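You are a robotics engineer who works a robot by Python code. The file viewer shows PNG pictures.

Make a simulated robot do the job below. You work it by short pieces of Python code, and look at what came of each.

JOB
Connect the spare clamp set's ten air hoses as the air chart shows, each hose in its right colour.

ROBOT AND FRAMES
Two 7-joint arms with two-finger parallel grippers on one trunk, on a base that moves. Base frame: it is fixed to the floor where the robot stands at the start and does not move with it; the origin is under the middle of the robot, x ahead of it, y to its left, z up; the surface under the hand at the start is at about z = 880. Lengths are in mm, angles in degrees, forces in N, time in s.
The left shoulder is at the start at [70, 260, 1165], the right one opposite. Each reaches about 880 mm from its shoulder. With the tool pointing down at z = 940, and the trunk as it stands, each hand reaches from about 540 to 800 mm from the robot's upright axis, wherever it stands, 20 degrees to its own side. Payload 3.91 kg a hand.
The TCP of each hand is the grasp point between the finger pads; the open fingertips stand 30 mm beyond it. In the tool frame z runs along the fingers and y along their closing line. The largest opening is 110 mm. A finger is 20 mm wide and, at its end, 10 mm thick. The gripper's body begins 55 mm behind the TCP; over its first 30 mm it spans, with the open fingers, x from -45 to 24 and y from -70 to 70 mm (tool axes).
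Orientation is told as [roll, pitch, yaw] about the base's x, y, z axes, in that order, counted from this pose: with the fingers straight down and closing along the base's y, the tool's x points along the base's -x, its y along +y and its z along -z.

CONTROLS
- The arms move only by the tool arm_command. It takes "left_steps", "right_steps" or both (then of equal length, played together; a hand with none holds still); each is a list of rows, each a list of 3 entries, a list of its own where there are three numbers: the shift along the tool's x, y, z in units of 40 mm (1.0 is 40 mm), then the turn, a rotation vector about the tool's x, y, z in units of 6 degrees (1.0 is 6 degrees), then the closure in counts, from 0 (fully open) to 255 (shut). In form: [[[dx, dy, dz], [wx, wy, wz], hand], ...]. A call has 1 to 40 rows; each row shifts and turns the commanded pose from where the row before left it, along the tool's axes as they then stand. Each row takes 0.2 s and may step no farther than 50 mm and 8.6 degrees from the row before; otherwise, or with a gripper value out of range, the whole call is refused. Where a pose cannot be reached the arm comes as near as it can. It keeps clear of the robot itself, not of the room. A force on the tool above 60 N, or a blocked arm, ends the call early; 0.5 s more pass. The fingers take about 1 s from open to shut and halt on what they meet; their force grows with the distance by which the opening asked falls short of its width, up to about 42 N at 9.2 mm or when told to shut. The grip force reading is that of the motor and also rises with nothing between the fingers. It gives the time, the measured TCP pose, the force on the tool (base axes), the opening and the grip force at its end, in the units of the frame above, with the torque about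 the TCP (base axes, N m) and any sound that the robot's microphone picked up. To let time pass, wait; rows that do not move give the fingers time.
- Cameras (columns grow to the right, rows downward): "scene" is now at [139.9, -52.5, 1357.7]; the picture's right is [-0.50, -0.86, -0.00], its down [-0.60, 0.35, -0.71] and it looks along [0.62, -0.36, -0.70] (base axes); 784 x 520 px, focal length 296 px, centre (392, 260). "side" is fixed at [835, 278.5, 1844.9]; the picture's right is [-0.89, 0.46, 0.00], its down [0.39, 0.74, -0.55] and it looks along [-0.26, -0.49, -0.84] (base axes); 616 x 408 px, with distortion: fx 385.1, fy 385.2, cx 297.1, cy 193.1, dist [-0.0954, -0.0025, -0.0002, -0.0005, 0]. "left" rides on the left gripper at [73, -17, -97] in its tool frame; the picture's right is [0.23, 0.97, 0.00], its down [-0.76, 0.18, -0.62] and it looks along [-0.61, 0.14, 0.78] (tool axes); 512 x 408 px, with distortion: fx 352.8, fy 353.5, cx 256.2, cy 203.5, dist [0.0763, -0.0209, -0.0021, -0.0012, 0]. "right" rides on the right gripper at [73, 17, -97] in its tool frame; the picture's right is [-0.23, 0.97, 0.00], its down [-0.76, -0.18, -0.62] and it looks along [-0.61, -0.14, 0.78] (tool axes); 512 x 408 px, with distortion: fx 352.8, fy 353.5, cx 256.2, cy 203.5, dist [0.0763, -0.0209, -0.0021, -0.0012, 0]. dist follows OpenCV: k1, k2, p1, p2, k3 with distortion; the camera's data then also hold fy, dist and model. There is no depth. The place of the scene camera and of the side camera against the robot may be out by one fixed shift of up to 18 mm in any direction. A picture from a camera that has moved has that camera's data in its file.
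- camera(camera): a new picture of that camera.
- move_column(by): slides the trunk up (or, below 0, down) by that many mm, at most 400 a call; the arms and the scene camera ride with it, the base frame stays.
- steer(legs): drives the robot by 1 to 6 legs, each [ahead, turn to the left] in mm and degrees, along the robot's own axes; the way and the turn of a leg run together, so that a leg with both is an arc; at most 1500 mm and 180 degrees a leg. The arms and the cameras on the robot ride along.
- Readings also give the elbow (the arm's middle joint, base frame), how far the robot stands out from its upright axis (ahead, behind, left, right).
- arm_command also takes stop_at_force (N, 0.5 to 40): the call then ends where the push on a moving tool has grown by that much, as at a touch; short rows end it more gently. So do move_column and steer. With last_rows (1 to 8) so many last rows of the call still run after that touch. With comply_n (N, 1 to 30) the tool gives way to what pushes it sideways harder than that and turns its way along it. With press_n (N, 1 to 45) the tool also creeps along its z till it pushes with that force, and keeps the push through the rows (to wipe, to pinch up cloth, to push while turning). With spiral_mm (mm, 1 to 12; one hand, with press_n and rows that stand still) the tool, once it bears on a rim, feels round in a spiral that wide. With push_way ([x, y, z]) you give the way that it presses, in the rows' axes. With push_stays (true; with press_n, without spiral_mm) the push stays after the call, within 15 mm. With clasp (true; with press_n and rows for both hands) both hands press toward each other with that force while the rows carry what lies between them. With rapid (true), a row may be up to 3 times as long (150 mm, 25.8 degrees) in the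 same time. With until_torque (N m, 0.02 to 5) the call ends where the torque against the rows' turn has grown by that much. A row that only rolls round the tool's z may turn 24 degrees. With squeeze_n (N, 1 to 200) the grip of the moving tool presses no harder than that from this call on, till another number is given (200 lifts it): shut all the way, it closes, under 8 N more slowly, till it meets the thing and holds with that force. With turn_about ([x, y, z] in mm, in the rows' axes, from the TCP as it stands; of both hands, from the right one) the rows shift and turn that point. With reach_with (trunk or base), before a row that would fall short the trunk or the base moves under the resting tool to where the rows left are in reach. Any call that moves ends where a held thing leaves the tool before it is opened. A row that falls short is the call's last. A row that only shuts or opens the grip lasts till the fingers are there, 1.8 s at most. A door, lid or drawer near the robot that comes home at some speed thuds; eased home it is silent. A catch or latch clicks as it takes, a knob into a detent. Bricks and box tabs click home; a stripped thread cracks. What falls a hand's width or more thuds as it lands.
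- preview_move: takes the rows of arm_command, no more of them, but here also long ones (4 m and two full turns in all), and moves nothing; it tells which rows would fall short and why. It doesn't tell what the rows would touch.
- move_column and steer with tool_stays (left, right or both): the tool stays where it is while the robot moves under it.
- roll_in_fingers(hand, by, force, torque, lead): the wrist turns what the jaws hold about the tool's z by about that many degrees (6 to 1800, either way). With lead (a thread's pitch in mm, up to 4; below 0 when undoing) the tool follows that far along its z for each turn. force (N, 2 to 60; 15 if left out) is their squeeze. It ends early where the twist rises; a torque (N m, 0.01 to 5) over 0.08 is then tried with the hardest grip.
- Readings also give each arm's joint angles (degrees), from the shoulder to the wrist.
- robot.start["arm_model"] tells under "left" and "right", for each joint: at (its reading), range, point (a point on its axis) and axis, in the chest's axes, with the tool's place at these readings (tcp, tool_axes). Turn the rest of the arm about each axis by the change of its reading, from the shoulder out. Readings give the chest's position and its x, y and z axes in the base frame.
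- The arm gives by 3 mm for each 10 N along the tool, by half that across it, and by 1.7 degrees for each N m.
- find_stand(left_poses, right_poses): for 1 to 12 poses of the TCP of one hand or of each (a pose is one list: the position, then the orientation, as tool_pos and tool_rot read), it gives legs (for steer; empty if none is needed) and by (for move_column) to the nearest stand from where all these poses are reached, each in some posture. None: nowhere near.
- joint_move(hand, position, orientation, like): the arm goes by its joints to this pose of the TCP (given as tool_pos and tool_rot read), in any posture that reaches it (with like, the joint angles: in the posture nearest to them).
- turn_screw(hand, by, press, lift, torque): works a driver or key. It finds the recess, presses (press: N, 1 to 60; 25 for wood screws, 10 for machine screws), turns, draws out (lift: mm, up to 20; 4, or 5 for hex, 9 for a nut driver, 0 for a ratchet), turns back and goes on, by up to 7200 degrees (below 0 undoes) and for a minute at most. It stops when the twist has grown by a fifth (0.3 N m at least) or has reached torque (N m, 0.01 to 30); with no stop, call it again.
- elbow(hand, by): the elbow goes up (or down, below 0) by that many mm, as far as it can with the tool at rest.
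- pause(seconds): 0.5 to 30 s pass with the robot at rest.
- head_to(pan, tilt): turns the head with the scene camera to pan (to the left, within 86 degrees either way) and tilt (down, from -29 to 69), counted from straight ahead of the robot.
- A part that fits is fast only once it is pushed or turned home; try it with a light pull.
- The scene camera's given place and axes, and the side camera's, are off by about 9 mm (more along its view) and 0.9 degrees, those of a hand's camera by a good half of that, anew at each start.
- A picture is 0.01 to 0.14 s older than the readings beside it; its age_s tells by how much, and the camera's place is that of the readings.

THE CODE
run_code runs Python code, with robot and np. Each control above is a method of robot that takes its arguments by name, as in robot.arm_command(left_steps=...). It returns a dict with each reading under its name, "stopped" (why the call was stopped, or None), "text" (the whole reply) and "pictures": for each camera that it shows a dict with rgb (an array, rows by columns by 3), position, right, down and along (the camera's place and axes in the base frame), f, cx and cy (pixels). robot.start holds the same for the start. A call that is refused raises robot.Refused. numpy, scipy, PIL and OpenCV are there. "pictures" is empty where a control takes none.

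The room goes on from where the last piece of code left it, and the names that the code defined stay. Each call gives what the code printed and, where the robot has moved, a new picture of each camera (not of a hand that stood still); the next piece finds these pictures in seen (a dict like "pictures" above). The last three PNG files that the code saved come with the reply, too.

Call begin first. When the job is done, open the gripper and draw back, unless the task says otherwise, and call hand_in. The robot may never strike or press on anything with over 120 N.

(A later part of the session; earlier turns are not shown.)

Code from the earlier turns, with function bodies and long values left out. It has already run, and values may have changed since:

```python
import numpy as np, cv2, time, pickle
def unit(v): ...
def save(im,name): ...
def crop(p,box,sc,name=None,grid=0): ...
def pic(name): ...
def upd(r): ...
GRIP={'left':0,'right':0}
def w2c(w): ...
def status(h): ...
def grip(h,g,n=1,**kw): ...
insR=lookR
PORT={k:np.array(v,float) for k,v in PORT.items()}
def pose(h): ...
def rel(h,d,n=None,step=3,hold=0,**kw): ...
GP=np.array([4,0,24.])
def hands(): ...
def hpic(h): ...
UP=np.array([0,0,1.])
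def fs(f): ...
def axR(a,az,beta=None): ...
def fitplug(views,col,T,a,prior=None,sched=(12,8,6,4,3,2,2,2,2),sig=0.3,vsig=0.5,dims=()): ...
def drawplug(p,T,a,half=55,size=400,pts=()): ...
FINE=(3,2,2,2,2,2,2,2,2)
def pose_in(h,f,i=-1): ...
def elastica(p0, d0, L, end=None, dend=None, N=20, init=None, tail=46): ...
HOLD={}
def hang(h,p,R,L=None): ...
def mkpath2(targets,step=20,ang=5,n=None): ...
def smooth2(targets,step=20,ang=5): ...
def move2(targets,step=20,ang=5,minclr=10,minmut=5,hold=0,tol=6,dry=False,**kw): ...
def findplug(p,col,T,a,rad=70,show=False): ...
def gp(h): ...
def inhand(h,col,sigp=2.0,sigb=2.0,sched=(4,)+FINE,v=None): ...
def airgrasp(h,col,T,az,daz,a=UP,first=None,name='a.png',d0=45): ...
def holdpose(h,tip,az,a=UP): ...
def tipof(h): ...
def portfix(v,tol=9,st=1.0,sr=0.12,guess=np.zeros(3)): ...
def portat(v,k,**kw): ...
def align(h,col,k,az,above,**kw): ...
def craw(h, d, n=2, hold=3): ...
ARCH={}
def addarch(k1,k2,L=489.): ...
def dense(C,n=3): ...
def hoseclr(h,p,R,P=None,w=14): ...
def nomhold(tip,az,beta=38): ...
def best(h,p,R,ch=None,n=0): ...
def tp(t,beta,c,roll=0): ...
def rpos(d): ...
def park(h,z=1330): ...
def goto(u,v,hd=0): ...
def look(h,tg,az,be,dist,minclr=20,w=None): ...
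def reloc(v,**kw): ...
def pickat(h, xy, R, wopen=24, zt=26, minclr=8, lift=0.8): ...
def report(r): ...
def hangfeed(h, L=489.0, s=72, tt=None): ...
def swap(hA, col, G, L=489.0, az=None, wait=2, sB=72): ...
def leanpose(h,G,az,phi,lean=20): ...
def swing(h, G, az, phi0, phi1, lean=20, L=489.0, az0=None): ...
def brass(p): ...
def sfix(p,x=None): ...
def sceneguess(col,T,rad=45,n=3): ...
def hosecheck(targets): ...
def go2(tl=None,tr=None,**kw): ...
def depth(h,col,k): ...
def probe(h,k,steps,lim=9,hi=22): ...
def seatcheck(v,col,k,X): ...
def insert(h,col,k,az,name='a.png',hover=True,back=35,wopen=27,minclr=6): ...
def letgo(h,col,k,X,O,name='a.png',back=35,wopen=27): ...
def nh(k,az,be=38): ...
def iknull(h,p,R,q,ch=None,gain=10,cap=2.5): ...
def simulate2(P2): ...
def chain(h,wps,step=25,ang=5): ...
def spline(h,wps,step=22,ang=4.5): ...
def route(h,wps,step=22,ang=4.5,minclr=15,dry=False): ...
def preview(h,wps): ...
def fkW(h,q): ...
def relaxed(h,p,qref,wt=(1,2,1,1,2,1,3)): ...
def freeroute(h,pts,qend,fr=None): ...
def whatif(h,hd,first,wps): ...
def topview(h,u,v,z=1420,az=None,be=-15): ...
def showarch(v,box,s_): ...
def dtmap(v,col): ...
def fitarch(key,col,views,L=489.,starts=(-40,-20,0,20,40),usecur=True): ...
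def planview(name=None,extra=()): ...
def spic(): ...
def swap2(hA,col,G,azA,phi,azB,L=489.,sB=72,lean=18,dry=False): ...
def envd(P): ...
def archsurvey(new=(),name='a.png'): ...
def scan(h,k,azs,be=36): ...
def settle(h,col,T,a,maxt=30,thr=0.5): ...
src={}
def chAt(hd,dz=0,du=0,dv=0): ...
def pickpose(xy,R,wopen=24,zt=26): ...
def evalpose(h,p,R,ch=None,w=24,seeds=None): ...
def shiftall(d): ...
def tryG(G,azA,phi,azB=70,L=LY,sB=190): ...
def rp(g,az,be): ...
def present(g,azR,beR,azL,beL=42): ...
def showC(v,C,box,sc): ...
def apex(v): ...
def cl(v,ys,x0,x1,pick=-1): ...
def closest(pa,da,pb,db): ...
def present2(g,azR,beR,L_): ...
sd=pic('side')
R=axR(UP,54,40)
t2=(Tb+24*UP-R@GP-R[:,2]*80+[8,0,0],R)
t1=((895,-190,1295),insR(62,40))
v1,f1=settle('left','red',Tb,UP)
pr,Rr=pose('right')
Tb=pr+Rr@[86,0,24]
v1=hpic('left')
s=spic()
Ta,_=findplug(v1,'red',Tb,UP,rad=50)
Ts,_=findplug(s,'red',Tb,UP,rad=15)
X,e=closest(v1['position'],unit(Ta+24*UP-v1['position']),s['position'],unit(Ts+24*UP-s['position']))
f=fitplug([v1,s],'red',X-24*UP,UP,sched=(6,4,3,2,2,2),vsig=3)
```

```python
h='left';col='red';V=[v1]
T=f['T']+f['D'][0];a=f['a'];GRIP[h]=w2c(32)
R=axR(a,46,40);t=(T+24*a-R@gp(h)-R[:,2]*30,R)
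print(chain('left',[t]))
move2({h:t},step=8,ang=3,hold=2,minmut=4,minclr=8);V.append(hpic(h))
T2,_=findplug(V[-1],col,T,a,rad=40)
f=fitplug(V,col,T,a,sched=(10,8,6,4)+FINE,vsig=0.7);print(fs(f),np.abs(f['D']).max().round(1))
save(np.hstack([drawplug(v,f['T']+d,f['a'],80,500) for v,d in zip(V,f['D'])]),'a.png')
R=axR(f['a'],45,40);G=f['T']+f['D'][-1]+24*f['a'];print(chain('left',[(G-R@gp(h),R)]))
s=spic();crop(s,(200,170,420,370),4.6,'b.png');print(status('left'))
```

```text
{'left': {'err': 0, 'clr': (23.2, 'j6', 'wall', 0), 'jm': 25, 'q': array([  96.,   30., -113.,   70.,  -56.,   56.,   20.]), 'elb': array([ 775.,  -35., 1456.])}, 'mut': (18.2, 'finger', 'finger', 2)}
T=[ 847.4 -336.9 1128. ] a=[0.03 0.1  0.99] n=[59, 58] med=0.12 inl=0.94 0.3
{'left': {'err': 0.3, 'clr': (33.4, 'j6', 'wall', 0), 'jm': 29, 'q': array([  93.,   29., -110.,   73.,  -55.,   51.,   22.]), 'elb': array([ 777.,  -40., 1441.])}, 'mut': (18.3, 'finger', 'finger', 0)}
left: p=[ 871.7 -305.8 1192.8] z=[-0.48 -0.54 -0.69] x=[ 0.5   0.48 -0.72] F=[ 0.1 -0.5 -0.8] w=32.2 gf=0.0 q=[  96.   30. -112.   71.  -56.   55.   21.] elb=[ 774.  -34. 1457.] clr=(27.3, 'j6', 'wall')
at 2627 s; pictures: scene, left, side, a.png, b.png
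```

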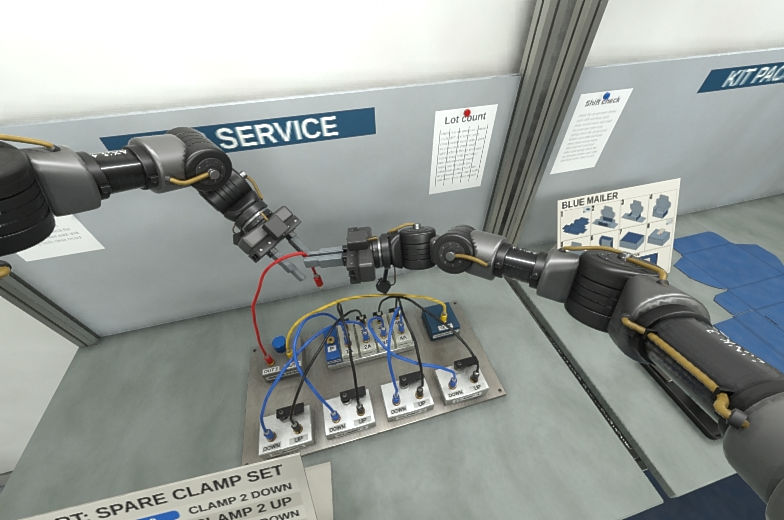

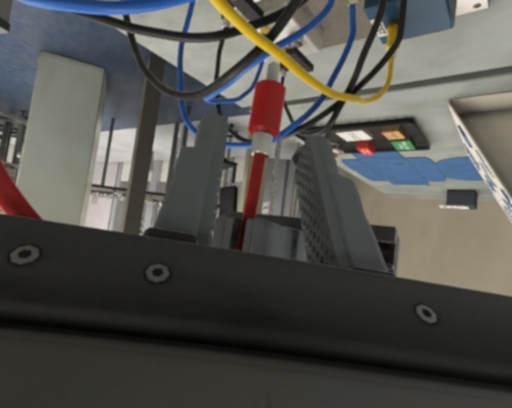

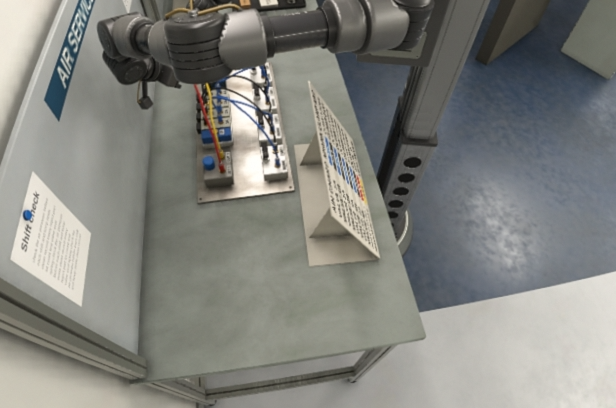

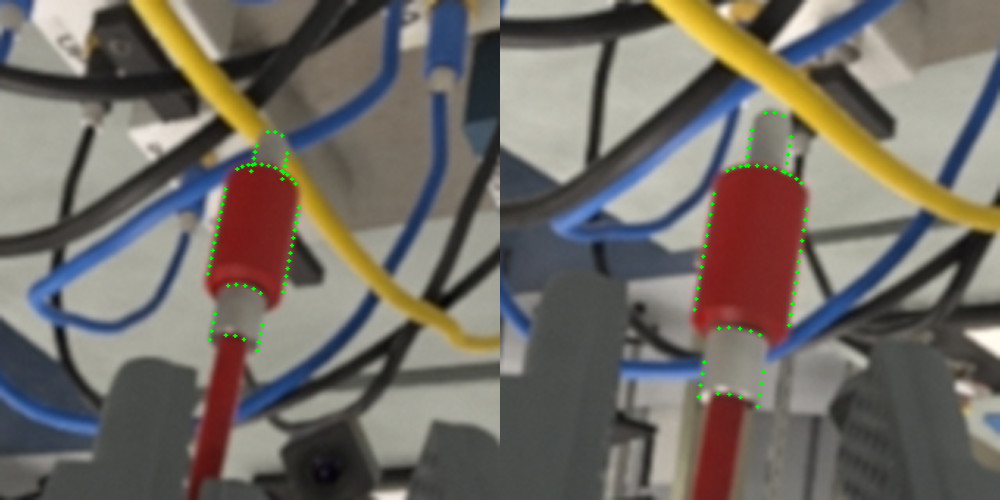

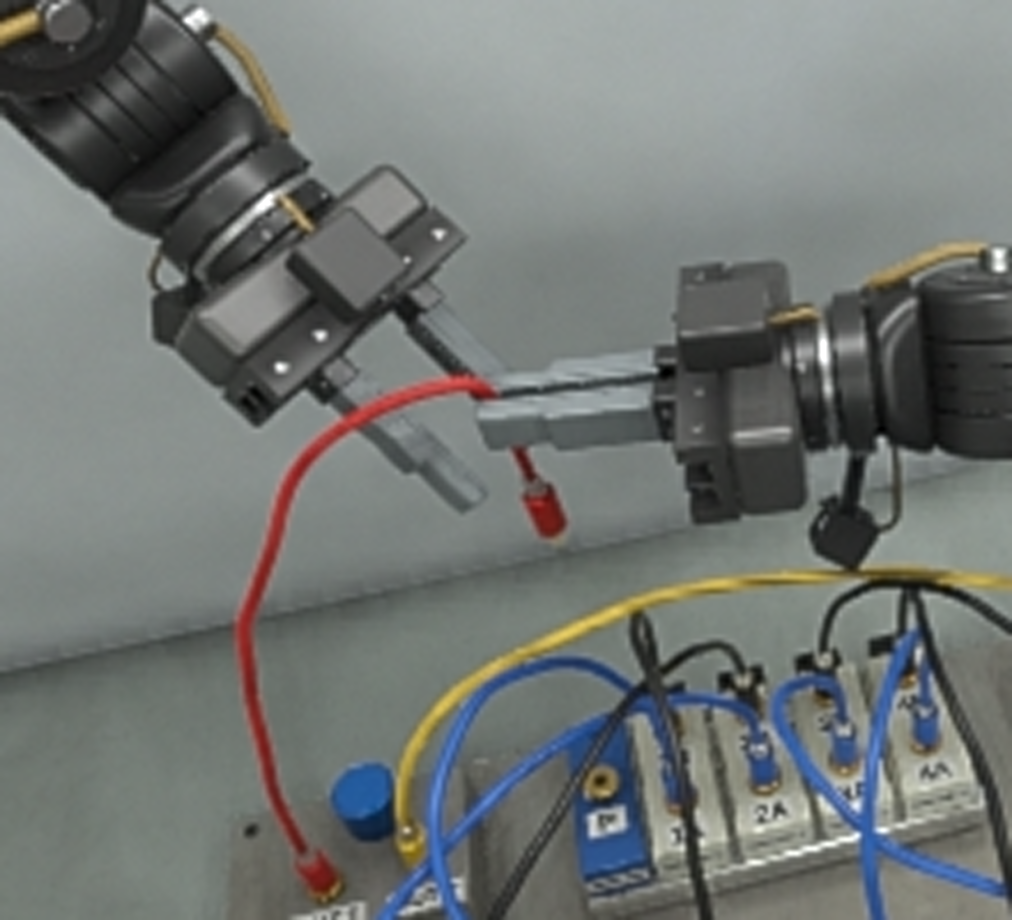

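```python
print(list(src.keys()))
for h_ in ('left','right'):
    try: print(status(h_))
    except Exception as e: print(e)
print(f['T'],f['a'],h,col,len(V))
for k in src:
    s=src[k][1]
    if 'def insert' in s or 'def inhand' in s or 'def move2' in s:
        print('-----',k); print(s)
```

```text
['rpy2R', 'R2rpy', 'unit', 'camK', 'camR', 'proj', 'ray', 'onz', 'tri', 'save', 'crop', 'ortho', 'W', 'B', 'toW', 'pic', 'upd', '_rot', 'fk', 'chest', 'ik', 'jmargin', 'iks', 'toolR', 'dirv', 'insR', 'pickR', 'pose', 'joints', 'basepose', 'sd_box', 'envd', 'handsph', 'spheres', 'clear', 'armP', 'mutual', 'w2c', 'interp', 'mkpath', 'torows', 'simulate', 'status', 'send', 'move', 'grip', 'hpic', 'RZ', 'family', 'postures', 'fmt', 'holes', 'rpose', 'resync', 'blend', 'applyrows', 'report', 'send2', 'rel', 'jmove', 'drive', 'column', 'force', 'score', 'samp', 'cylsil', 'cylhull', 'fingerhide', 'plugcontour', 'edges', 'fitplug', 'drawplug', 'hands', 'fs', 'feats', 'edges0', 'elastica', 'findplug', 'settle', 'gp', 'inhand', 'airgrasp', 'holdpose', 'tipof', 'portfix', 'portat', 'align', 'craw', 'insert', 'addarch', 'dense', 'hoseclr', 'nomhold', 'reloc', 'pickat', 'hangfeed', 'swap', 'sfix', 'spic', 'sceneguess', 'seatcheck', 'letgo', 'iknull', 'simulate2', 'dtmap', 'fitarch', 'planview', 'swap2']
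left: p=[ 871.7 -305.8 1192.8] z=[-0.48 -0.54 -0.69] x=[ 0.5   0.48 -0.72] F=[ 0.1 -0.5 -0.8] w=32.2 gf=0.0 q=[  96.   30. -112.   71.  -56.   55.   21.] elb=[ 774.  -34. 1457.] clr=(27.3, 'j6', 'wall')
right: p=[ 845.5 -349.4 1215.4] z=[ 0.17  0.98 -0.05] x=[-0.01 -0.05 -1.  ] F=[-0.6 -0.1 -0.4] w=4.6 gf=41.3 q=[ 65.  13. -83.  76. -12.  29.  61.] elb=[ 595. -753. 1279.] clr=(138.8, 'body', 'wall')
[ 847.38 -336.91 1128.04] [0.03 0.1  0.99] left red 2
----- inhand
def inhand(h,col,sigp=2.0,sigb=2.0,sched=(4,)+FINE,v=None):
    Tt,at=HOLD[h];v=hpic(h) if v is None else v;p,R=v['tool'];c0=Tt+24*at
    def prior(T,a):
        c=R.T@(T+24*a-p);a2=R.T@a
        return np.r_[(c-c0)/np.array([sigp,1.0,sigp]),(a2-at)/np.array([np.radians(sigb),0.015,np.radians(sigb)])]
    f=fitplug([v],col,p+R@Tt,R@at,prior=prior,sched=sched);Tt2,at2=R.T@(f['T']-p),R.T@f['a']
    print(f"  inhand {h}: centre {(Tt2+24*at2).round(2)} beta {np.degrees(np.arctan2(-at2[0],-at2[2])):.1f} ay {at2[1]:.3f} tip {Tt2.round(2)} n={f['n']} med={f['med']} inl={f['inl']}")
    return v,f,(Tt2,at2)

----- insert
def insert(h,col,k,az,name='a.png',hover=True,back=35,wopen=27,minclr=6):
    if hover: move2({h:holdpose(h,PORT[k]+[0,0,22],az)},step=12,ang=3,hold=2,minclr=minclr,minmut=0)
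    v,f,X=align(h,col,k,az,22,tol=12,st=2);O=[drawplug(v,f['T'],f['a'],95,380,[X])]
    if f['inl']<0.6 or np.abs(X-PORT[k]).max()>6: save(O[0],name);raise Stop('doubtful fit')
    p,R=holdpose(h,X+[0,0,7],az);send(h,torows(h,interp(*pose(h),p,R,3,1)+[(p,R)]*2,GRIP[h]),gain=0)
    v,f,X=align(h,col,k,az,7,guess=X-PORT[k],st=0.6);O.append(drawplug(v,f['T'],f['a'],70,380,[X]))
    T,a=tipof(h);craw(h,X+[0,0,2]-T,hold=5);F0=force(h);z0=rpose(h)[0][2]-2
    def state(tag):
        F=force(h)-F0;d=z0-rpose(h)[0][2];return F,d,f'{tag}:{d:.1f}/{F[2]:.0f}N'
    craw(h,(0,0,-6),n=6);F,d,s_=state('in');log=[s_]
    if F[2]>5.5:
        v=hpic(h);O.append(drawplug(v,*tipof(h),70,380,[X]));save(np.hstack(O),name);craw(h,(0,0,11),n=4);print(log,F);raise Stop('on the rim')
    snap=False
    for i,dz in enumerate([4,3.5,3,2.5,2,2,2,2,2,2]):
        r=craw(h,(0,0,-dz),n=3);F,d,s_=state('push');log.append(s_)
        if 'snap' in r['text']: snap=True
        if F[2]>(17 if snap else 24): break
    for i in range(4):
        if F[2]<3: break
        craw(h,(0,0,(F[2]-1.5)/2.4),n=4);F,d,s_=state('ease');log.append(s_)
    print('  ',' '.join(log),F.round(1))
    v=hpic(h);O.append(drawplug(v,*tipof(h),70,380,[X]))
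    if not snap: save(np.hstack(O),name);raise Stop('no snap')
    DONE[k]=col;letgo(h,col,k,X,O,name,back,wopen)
at 2627 s; pictures: none, as the robot has not moved
```

```python
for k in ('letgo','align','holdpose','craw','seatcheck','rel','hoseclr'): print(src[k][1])
R=axR(f['a'],45,40); G=f['T']+f['D'][-1]+24*f['a']
move2({h:(G-R@gp(h),R)},step=6,ang=3,hold=2,minmut=3);V.append(hpic(h))
f=fitplug(V,col,f['T'],f['a'],sched=(6,4)+FINE,vsig=0.7); Tt_,at_=pose_in(h,f); err=Tt_+24*at_-gp(h)
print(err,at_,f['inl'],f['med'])
save(drawplug(V[-1],f['T'],f['a'],120,500),'a.png')
```

```text
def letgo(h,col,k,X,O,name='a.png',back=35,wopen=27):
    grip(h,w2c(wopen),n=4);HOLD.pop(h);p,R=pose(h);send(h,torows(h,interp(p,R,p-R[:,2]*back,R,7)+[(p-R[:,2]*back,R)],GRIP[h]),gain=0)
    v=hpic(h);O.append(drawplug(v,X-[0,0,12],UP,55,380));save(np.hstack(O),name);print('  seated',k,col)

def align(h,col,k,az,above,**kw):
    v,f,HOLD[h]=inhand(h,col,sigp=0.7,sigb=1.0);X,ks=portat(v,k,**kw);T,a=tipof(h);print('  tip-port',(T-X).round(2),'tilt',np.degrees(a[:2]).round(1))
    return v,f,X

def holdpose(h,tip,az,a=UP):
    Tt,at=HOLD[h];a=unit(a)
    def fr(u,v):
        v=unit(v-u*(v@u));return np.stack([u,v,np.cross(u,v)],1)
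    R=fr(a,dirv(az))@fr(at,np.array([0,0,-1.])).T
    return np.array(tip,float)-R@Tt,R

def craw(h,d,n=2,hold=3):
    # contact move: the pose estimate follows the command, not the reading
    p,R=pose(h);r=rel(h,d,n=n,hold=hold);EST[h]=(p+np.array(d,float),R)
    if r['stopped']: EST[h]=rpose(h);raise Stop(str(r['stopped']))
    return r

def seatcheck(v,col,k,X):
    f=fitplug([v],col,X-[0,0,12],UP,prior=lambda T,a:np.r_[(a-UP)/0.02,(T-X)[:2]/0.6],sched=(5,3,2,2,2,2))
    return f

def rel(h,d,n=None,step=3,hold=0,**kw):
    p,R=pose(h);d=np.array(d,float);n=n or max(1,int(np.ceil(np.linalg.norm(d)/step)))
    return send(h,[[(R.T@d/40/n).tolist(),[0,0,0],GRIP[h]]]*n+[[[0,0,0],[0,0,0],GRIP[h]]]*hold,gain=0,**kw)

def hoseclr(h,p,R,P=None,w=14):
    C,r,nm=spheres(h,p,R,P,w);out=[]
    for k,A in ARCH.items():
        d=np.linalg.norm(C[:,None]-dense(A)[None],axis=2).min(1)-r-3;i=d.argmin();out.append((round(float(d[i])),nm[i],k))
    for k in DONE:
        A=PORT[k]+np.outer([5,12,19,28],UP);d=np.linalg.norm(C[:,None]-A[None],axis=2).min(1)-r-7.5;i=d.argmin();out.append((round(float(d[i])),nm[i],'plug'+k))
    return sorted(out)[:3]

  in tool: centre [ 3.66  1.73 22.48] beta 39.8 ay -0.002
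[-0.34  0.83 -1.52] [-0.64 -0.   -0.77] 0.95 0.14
at 2630 s; pictures: scene, left, side, a.png
```

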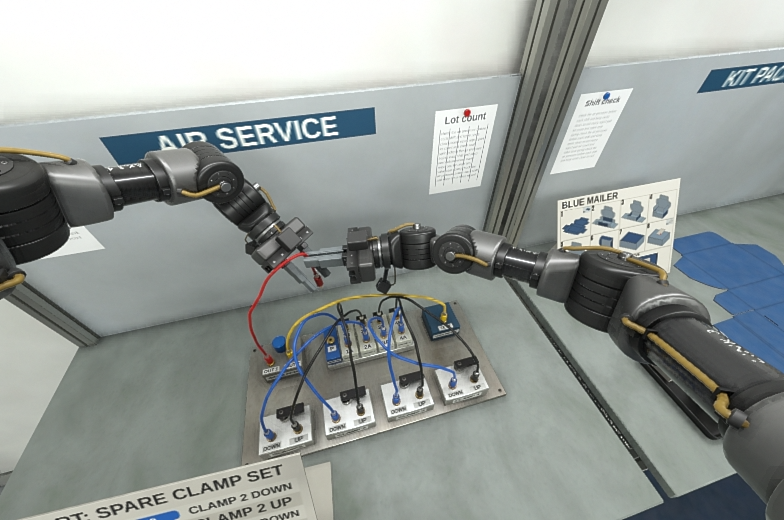

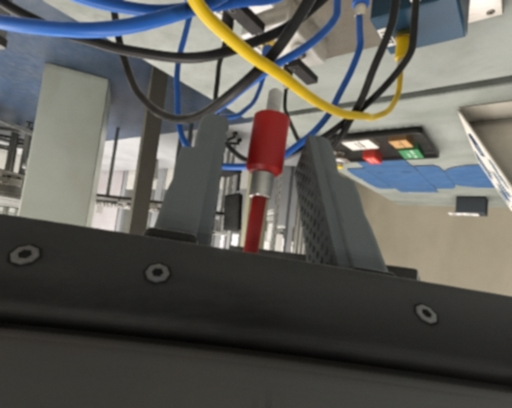

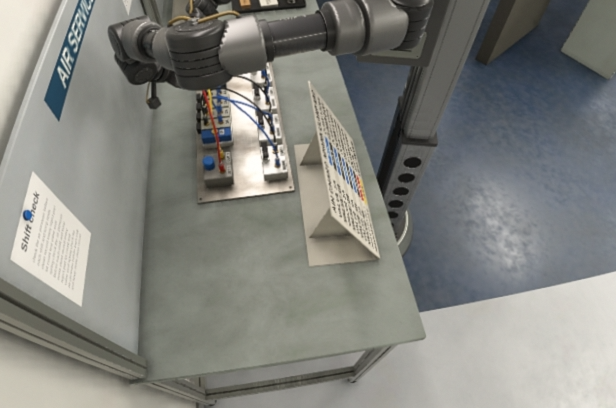

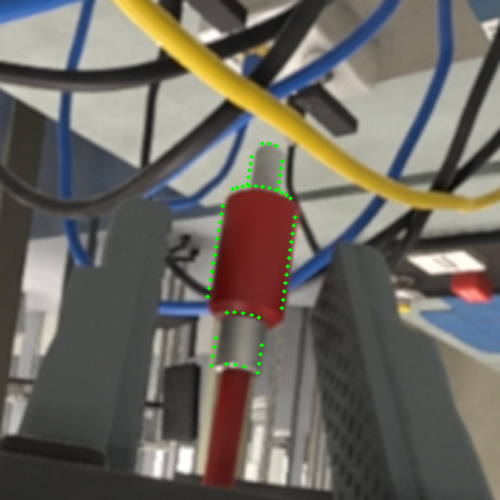

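```python
rel(h,pose(h)[1]@err,hold=1);grip(h,255,n=6);at_[1]=0;at_=unit(at_);HOLD[h]=(gp(h)-24*at_,at_); v,f_,HOLD[h]=inhand(h,col)
print(status('left'));print(status('right'))
save(drawplug(v,f_['T'],f_['a'],120,500),'a.png')
```

```text
inhand left: centre [ 4.3   1.23 24.36] beta 40.4 ay -0.009 tip [19.86  1.43 42.63] n=[40] med=0.16 inl=0.82
left: p=[ 858.2 -323.3 1173. ] z=[-0.48 -0.52 -0.7 ] x=[ 0.52  0.48 -0.71] F=[-0.   0.7 -0.3] w=13.2 gf=41.7 q=[  94.   29. -110.   73.  -55.   51.   22.] elb=[ 775.  -43. 1445.] clr=(40.4, 'j6', 'wall')
right: p=[ 845.5 -349.4 1215.4] z=[ 0.17  0.98 -0.05] x=[-0.01 -0.05 -1.  ] F=[ 0.2  0.2 -0.2] w=4.6 gf=42.7 q=[ 65.  13. -83.  76. -12.  29.  61.] elb=[ 597. -750. 1279.] clr=(138.8, 'body', 'wall')
at 2633 s; pictures: scene, left, side, a.png
```

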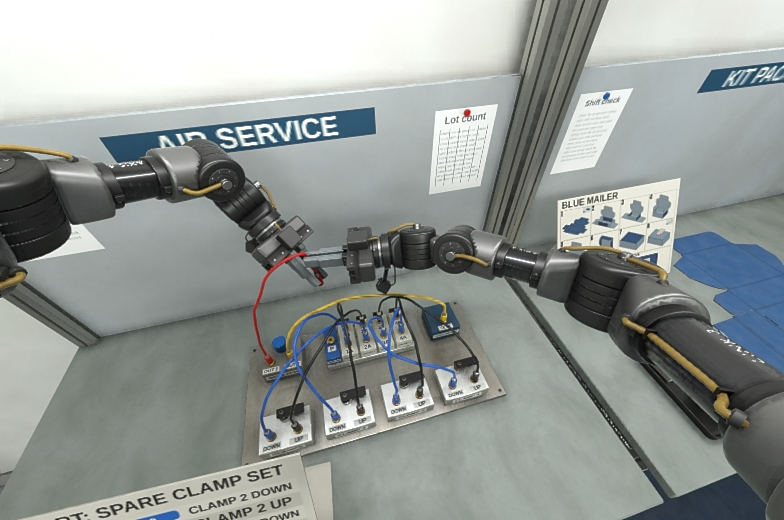

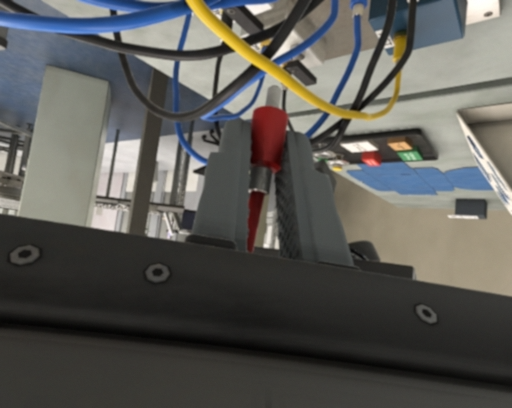

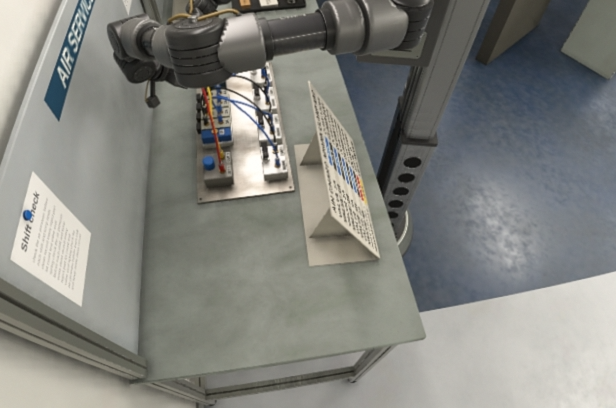

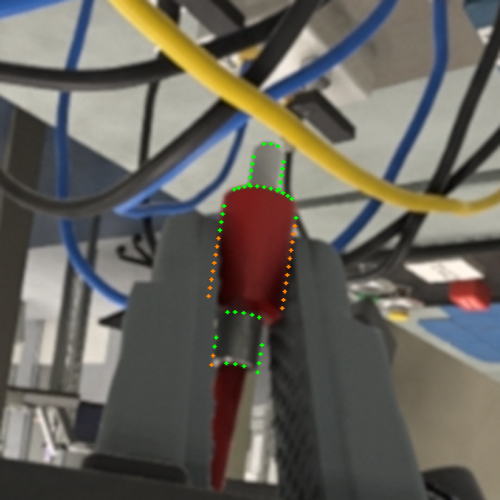

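```python
grip('right',w2c(15),n=4)
p,R=pose('right')
move2({'right':(p-R[:,2]*60+[0,0,8],R)},step=8,ang=3,hold=1,minmut=3)
print(status('left'));print(status('right'))
import types
print(src['send2'][1])
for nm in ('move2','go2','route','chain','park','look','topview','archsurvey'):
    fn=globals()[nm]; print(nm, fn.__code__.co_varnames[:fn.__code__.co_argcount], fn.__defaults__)
```

```text
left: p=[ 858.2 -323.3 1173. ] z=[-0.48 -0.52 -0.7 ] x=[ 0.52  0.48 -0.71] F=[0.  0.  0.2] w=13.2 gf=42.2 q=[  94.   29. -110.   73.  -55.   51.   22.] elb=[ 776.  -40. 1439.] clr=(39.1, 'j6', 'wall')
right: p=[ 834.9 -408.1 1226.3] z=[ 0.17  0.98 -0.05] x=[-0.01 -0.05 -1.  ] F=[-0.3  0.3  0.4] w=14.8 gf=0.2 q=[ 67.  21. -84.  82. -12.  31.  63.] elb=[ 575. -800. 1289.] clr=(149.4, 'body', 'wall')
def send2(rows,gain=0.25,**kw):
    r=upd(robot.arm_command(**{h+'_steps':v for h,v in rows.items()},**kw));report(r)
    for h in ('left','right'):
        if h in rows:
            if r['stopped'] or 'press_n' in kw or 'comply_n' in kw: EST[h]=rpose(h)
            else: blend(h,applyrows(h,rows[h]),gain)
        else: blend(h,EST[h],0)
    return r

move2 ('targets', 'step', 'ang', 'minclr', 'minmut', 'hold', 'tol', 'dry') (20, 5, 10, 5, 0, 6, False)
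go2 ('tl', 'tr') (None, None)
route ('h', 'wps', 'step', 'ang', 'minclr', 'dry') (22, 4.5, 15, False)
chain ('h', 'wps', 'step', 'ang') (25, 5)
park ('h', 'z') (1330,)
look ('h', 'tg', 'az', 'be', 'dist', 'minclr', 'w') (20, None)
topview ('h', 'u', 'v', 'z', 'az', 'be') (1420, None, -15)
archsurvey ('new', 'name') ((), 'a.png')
at 2638 s; pictures: scene, right, side
```

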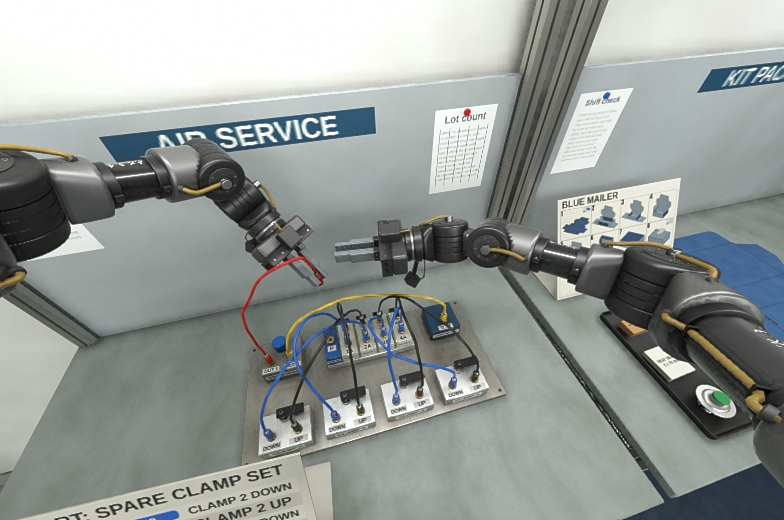

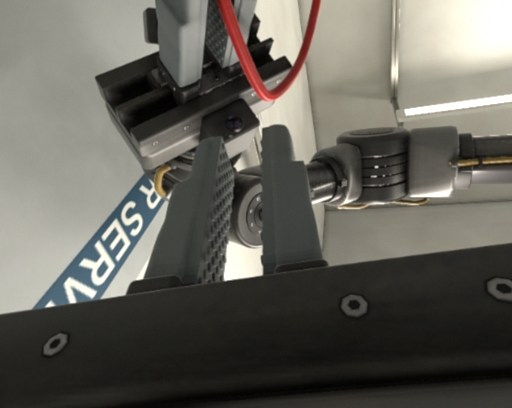

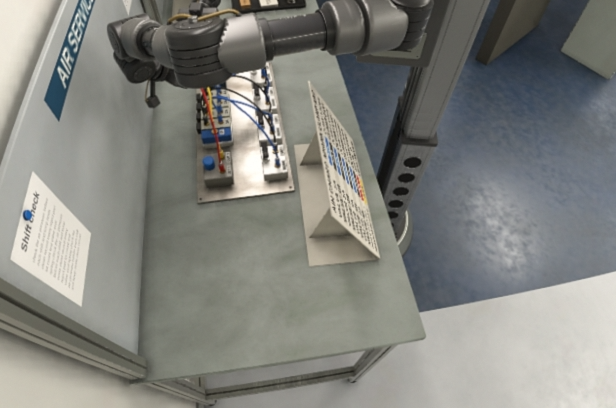

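```python
p,R=pose('right')
try:
    route('right',[(p+[-10,-30,60],R),(np.array([720,-500,1330.]),insR(-104,42))],dry=True)
    route('right',[(p+[-10,-30,60],R),(np.array([720,-500,1330.]),insR(-104,42))])
except Exception as e: print('ERR',e)
print(status('right'))
print({k:np.round(v) for k,v in PORT.items()})
for k,A in ARCH.items():
    D=dense(A); print(k, np.round(D[np.linspace(0,len(D)-1,9).astype(int)]).tolist())
for az in (25,33,40,48):
  for u in (829,840,850,860):
    out=[]
    for z in (1100,1070,1040,1010,972):
        p_,R_=holdpose('left',np.array([u,-324,z]),az)
        out.append(hoseclr('left',p_,R_)[0])
    print(az,u,out)
```

```text
{'right': {'err': 0.2, 'clr': (149.5, 'body', 'wall', 0), 'jm': 28, 'q': array([102.,  34., -87., 116., -51.,  15.,  93.]), 'elb': array([ 547., -873., 1503.])}, 'mut': (58.0, 'body', 'finger', 0)}
right: p=[ 719.8 -500.1 1330.2] z=[ 0.16  0.65 -0.74] x=[-0.18 -0.72 -0.67] F=[-0.8  0.2 -0.8] w=14.8 gf=0.1 q=[102.  34. -87. 116. -50.  15.  93.] elb=[ 547. -873. 1500.] clr=(259.2, 'body', 'wall')
{'1A': array([ 809., -366.,  950.]), '1B': array([ 855., -366.,  950.]), 'C1D': array([ 651., -178.,  934.]), 'C1U': array([ 651., -232.,  933.]), '2A': array([ 809., -412.,  950.]), '2B': array([ 855., -412.,  950.]), 'C2D': array([ 651., -312.,  933.]), 'C2U': array([ 651., -366.,  933.]), '3A': array([ 809., -458.,  950.]), '3B': array([ 855., -458.,  950.]), 'C3D': array([ 650., -447.,  933.]), 'C3U': array([ 650., -501.,  933.]), '4A': array([ 809., -504.,  950.]), '4B': array([ 855., -504.,  950.]), 'C4D': array([ 650., -581.,  932.]), 'C4U': array([ 650., -635.,  932.]), 'P': array([ 829., -325.,  950.]), 'O1': array([ 814., -176.,  943.]), 'O2': array([ 814., -226.,  944.]), 'L': array([ 813., -622.,  942.])}
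2A-C1D [[809.0, -412.0, 984.0], [806.0, -395.0, 1026.0], [794.0, -359.0, 1060.0], [771.0, -318.0, 1081.0], [741.0, -277.0, 1085.0], [714.0, -242.0, 1077.0], [685.0, -206.0, 1056.0], [662.0, -182.0, 1017.0], [651.0, -178.0, 968.0]]
1A-C2D [[809.0, -366.0, 984.0], [815.0, -356.0, 1028.0], [815.0, -333.0, 1073.0], [794.0, -301.0, 1106.0], [754.0, -273.0, 1115.0], [715.0, -268.0, 1095.0], [682.0, -280.0, 1057.0], [659.0, -297.0, 1015.0], [651.0, -312.0, 967.0]]
3A-C4D [[809.0, -458.0, 984.0], [805.0, -443.0, 1026.0], [781.0, -421.0, 1064.0], [735.0, -421.0, 1084.0], [690.0, -444.0, 1081.0], [666.0, -478.0, 1066.0], [652.0, -522.0, 1045.0], [648.0, -560.0, 1012.0], [650.0, -581.0, 966.0]]
4A-C3D [[809.0, -504.0, 984.0], [804.0, -496.0, 1028.0], [786.0, -488.0, 1075.0], [756.0, -475.0, 1114.0], [714.0, -453.0, 1129.0], [679.0, -436.0, 1109.0], [655.0, -432.0, 1065.0], [644.0, -439.0, 1017.0], [650.0, -447.0, 967.0]]
4B-C3U [[855.0, -504.0, 984.0], [851.0, -504.0, 1028.0], [824.0, -498.0, 1070.0], [782.0, -489.0, 1096.0], [734.0, -486.0, 1111.0], [692.0, -490.0, 1101.0], [658.0, -492.0, 1064.0], [646.0, -492.0, 1016.0], [650.0, -501.0, 967.0]]
3B-C4U [[855.0, -458.0, 984.0], [850.0, -462.0, 1028.0], [830.0, -478.0, 1071.0], [795.0, -507.0, 1091.0], [757.0, -539.0, 1087.0], [728.0, -568.0, 1071.0], [697.0, -598.0, 1045.0], [667.0, -621.0, 1011.0], [650.0, -635.0, 966.0]]
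2B-C1U [[855.0, -412.0, 984.0], [843.0, -401.0, 1026.0], [815.0, -382.0, 1065.0], [781.0, -354.0, 1089.0], [740.0, -323.0, 1093.0], [707.0, -294.0, 1083.0], [676.0, -263.0, 1058.0], [656.0, -240.0, 1017.0], [651.0, -232.0, 967.0]]
1B-C2U [[855.0, -366.0, 984.0], [854.0, -361.0, 1029.0], [835.0, -359.0, 1076.0], [797.0, -363.0, 1110.0], [748.0, -369.0, 1119.0], [707.0, -369.0, 1101.0], [672.0, -364.0, 1065.0], [653.0, -362.0, 1017.0], [651.0, -366.0, 967.0]]
O2-L [[814.0, -226.0, 978.0], [817.0, -241.0, 1033.0], [817.0, -285.0, 1081.0], [819.0, -347.0, 1104.0], [823.0, -413.0, 1101.0], [824.0, -469.0, 1086.0], [820.0, -531.0, 1064.0], [816.0, -588.0, 1031.0], [813.0, -622.0, 976.0]]
25 829 [(19, 'finger', 'O2-L'), (-5, 'finger', 'O2-L'), (4, 'finger', 'O2-L'), (11, 'finger', '1A-C2D'), (10, 'body', 'O2-L')]
25 840 [(25, 'finger', 'O2-L'), (5, 'finger', 'O2-L'), (14, 'finger', '1B-C2U'), (16, 'finger', '1B-C2U'), (17, 'body', 'O2-L')]
25 850 [(30, 'finger', 'O2-L'), (15, 'finger', 'O2-L'), (16, 'finger', '1B-C2U'), (15, 'finger', '1B-C2U'), (19, 'finger', '1B-C2U')]
25 860 [(37, 'finger', 'O2-L'), (25, 'finger', 'O2-L'), (21, 'finger', '1B-C2U'), (17, 'finger', '1B-C2U'), (20, 'finger', '1B-C2U')]
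33 829 [(20, 'finger', 'O2-L'), (-7, 'finger', 'O2-L'), (3, 'finger', 'O2-L'), (13, 'finger', '1A-C2D'), (6, 'body', 'O2-L')]
33 840 [(24, 'finger', 'O2-L'), (4, 'finger', 'O2-L'), (12, 'finger', 'O2-L'), (16, 'finger', '1B-C2U'), (11, 'body', 'O2-L')]
33 850 [(29, 'finger', 'O2-L'), (13, 'finger', 'O2-L'), (17, 'finger', '1B-C2U'), (15, 'finger', '1B-C2U'), (18, 'body', 'O2-L')]
33 860 [(36, 'finger', 'O2-L'), (23, 'finger', 'O2-L'), (22, 'finger', '1B-C2U'), (18, 'finger', '1B-C2U'), (20, 'finger', '1B-C2U')]
40 829 [(20, 'finger', 'O2-L'), (-7, 'finger', 'O2-L'), (1, 'finger', 'O2-L'), (14, 'finger', '1A-C2D'), (1, 'body', 'O2-L')]
40 840 [(23, 'finger', 'O2-L'), (2, 'finger', 'O2-L'), (10, 'finger', 'O2-L'), (16, 'finger', '1B-C2U'), (7, 'body', 'O2-L')]
40 850 [(28, 'finger', 'O2-L'), (12, 'finger', 'O2-L'), (18, 'finger', '1B-C2U'), (16, 'finger', '1B-C2U'), (12, 'body', 'O2-L')]
40 860 [(34, 'finger', 'O2-L'), (22, 'finger', 'O2-L'), (23, 'finger', '1B-C2U'), (19, 'finger', '1B-C2U'), (19, 'body', 'O2-L')]
48 829 [(20, 'finger', 'O2-L'), (-7, 'finger', 'O2-L'), (0, 'finger', 'O2-L'), (12, 'finger', 'O2-L'), (-3, 'body', 'O2-L')]
48 840 [(22, 'finger', 'O2-L'), (1, 'finger', 'O2-L'), (8, 'finger', 'O2-L'), (17, 'finger', '1B-C2U'), (4, 'body', 'O2-L')]
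48 850 [(27, 'finger', 'O2-L'), (11, 'finger', 'O2-L'), (17, 'finger', 'O2-L'), (17, 'finger', '1B-C2U'), (6, 'body', 'O2-L')]
48 860 [(33, 'finger', 'O2-L'), (21, 'finger', 'O2-L'), (25, 'finger', '1B-C2U'), (21, 'finger', '1B-C2U'), (11, 'body', 'O2-L')]
at 2643 s; pictures: scene, right, side
```

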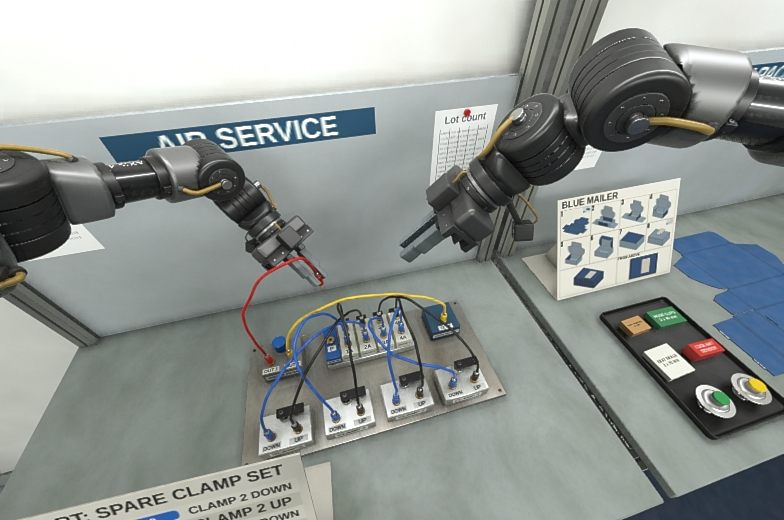

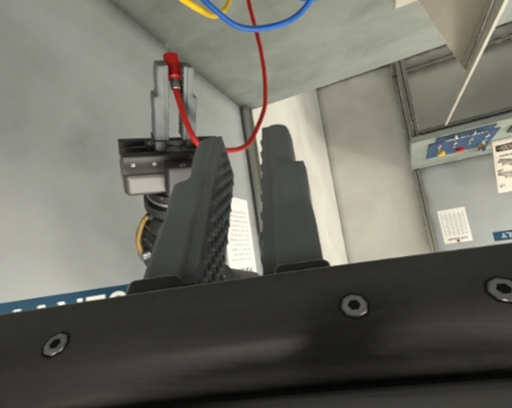

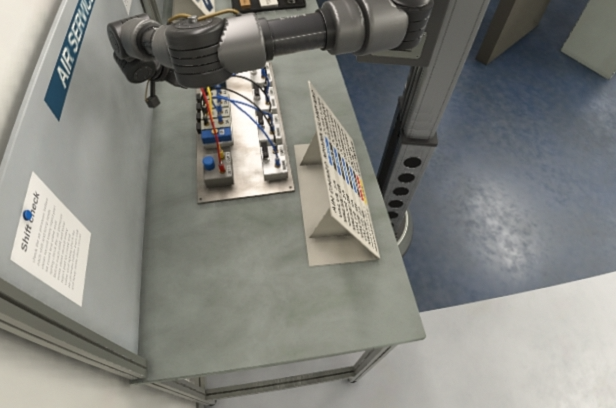

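```python
h='left'
W1=holdpose(h,np.array([850,-324,1105.]),40)
W2=holdpose(h,np.array([850,-324,1070.]),37)
W3=holdpose(h,np.array([846,-324,1015.]),35)
W4=holdpose(h,PORT['P']+[0,0,22],33)
W5=holdpose(h,PORT['P']+[0,0,-12],33)
for n_,w_ in enumerate([W1,W2,W3,W4,W5]):
    try:
        print(n_,chain(h,[W1,W2,W3,W4,W5][:n_+1]))
    except Exception as e: print(n_,'ERR',e)
    print('   ',hoseclr(h,*w_))
```

```text
0 {'left': {'err': 0, 'clr': (35.9, 'j6', 'wall', 1), 'jm': 27, 'q': array([  95.,   25., -117.,   69.,  -57.,   52.,   17.]), 'elb': array([ 781.,  -69., 1447.])}, 'mut': (219.1, 'body', 'finger', 0)}
    [(32, 'finger', 'O2-L'), (41, 'finger', '1A-C2D'), (49, 'finger', '1B-C2U')]
1 {'left': {'err': 0, 'clr': (31.5, 'j6', 'wall', 3), 'jm': 27, 'q': array([  92.,   21., -120.,   64.,  -56.,   54.,   12.]), 'elb': array([ 784.,  -91., 1427.])}, 'mut': (219.1, 'body', 'finger', 0)}
    [(13, 'finger', 'O2-L'), (23, 'finger', '1A-C2D'), (28, 'finger', '1B-C2U')]
2 {'left': {'err': 0, 'clr': (31.5, 'j6', 'wall', 3), 'jm': 24, 'q': array([  86.,   18., -123.,   57.,  -55.,   55.,    7.]), 'elb': array([ 782., -113., 1389.])}, 'mut': (219.1, 'body', 'finger', 0)}
    [(15, 'finger', '1B-C2U'), (26, 'finger', '1A-C2D'), (28, 'finger', 'O2-L')]
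3 {'left': {'err': 0, 'clr': (31.5, 'j6', 'wall', 3), 'jm': 24, 'q': array([  82.,   16., -123.,   55.,  -53.,   53.,    4.]), 'elb': array([ 777., -122., 1359.])}, 'mut': (219.1, 'body', 'finger', 0)}
    [(6, 'body', 'O2-L'), (22, 'finger', '1B-C2U'), (24, 'finger', '1A-C2D')]
4 {'left': {'err': 0, 'clr': (31.5, 'j6', 'wall', 3), 'jm': 21, 'q': array([  78.,   13., -126.,   47.,  -52.,   55.,    2.]), 'elb': array([ 770., -141., 1332.])}, 'mut': (219.1, 'body', 'finger', 0)}
    [(-11, 'body', 'O2-L'), (19, 'body', '1B-C2U'), (21, 'finger', 'plug1B')]
at 2643 s; pictures: none, as the robot has not moved
```

```python
route(h,[W1,W2,W3],step=10,ang=2.5,minclr=12)
print(status(h))
v=hpic(h)
save(crop(seen['scene'] if False else spic(),*(0,0,0)) if False else drawplug(v,*tipof(h),160,500),'a.png')
```

```text
left: p=[ 855.7 -315.9 1060.4] z=[-0.53 -0.37 -0.76] x=[ 0.62  0.45 -0.65] F=[ 0.4 -0.2 -0.1] w=13.2 gf=42.2 q=[  87.   17. -125.   57.  -52.   56.    8.] elb=[ 781. -114. 1394.] clr=(31.6, 'j6', 'wall')
at 2647 s; pictures: scene, left, side, a.png
```

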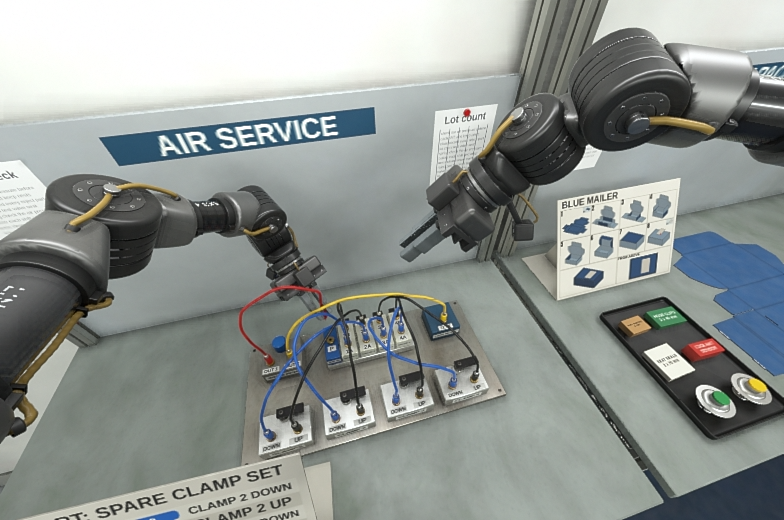

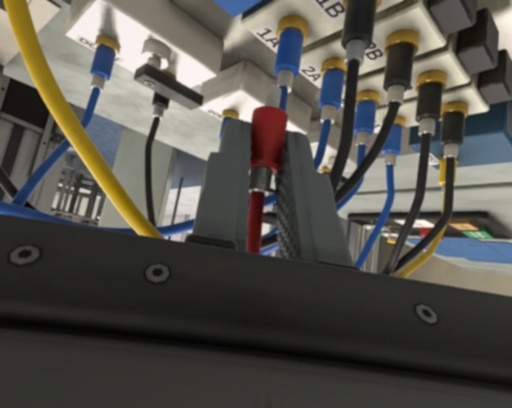

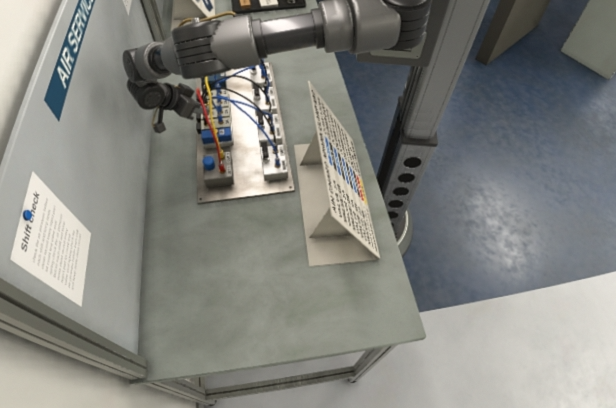

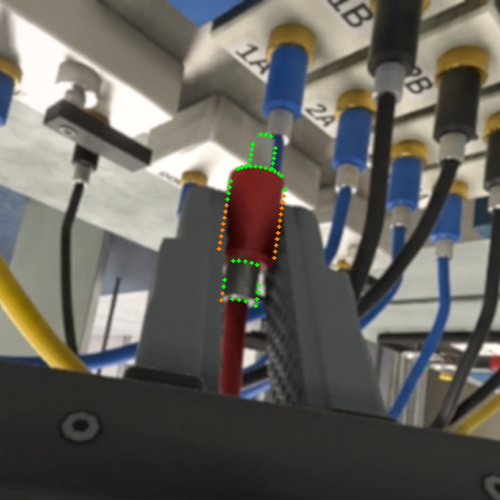

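```python
move2({h:W4},step=7,ang=2,hold=2,minclr=6,minmut=0)
v,f,X=align(h,'red','P',33,22,tol=12,st=2)
print(X,status(h))
save(drawplug(v,f['T'],f['a'],120,500,[X]),'a.png')
```

```text
inhand left: centre [ 4.16  1.02 24.44] beta 40.3 ay -0.002 tip [19.69  1.05 42.75] n=[37] med=0.13 inl=0.95
  port P: shift [-0.01 -0.01  0.02] from ['P'] err [0.]
  tip-port [-0.23  0.15 21.76] tilt [ 0.3 -0.3]
[ 829.17 -324.55  950.13] left: p=[ 839.1 -316.8 1017.2] z=[-0.54 -0.35 -0.76] x=[ 0.63  0.43 -0.65] F=[-0.1 -0.   0. ] w=13.2 gf=41.9 q=[  82.   17. -125.   56.  -50.   53.    7.] elb=[ 776. -121. 1364.] clr=(47.7, 'j6', 'wall')
at 2650 s; pictures: scene, left, side, a.png
```

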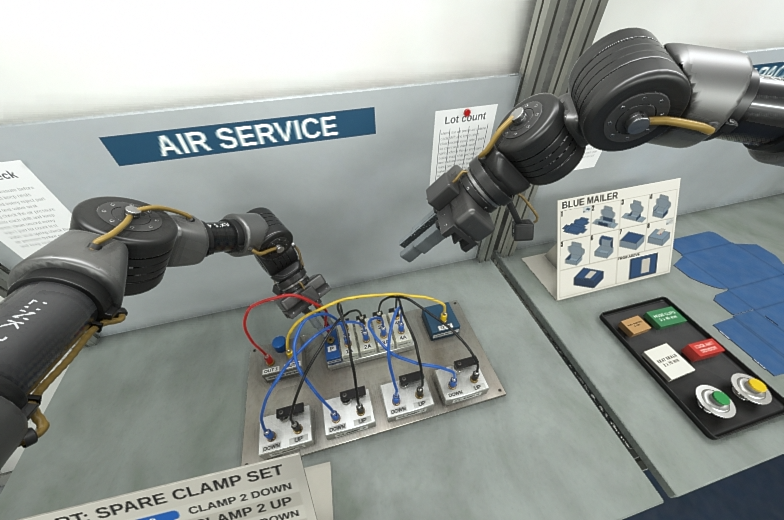

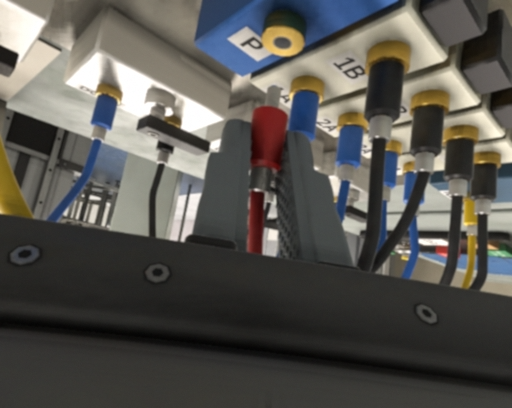

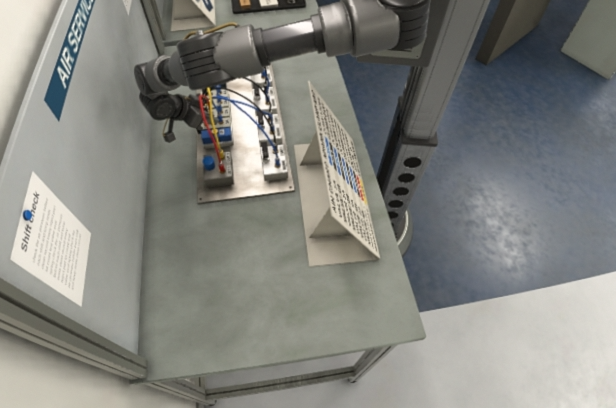

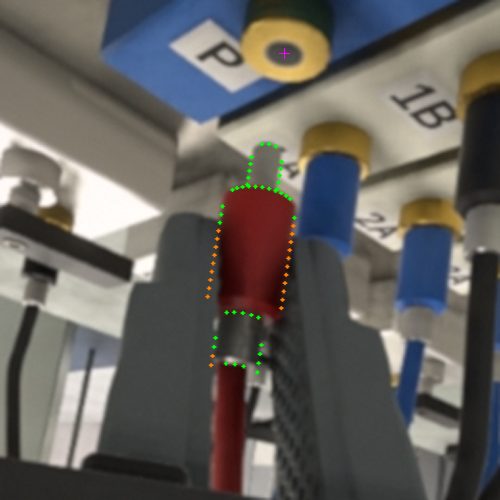

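```python
insert('left','red','P',33,hover=False,back=20,wopen=25)
print(status('left'))
```

```text
inhand left: centre [ 4.14  1.03 24.5 ] beta 40.3 ay 0.001 tip [19.67  1.   42.79] n=[38] med=0.13 inl=0.95
  port P: shift [-0.01 -0.01  0.02] from ['P'] err [0.]
  tip-port [-0.29  0.18 21.73] tilt [ 0.3 -0.4]
  inhand left: centre [ 4.1   1.03 24.57] beta 40.3 ay 0.001 tip [19.64  1.   42.86] n=[37] med=0.2 inl=0.89
  port P: shift [-0.01 -0.01  0.02] from [] err []
  tip-port [-0.06 -0.04  6.97] tilt [-0.  0.]
   >> ['heard: snap']
   in:4.1/3N push:6.5/6N push:7.3/12N push:11.2/9N push:12.2/13N push:12.3/17N ease:12.2/1N [2.7 0.9 0.9]
  seated P red
left: p=[ 849.8 -309.8  998.5] z=[-0.54 -0.35 -0.76] x=[ 0.64  0.41 -0.65] F=[1.5 0.4 0.1] w=25.2 gf=0.0 q=[  80.   14. -130.   49.  -48.   59.    4.] elb=[ 772. -138. 1351.] clr=(36.8, 'j6', 'wall')
at 2666 s; pictures: scene, left, side, a.png
```

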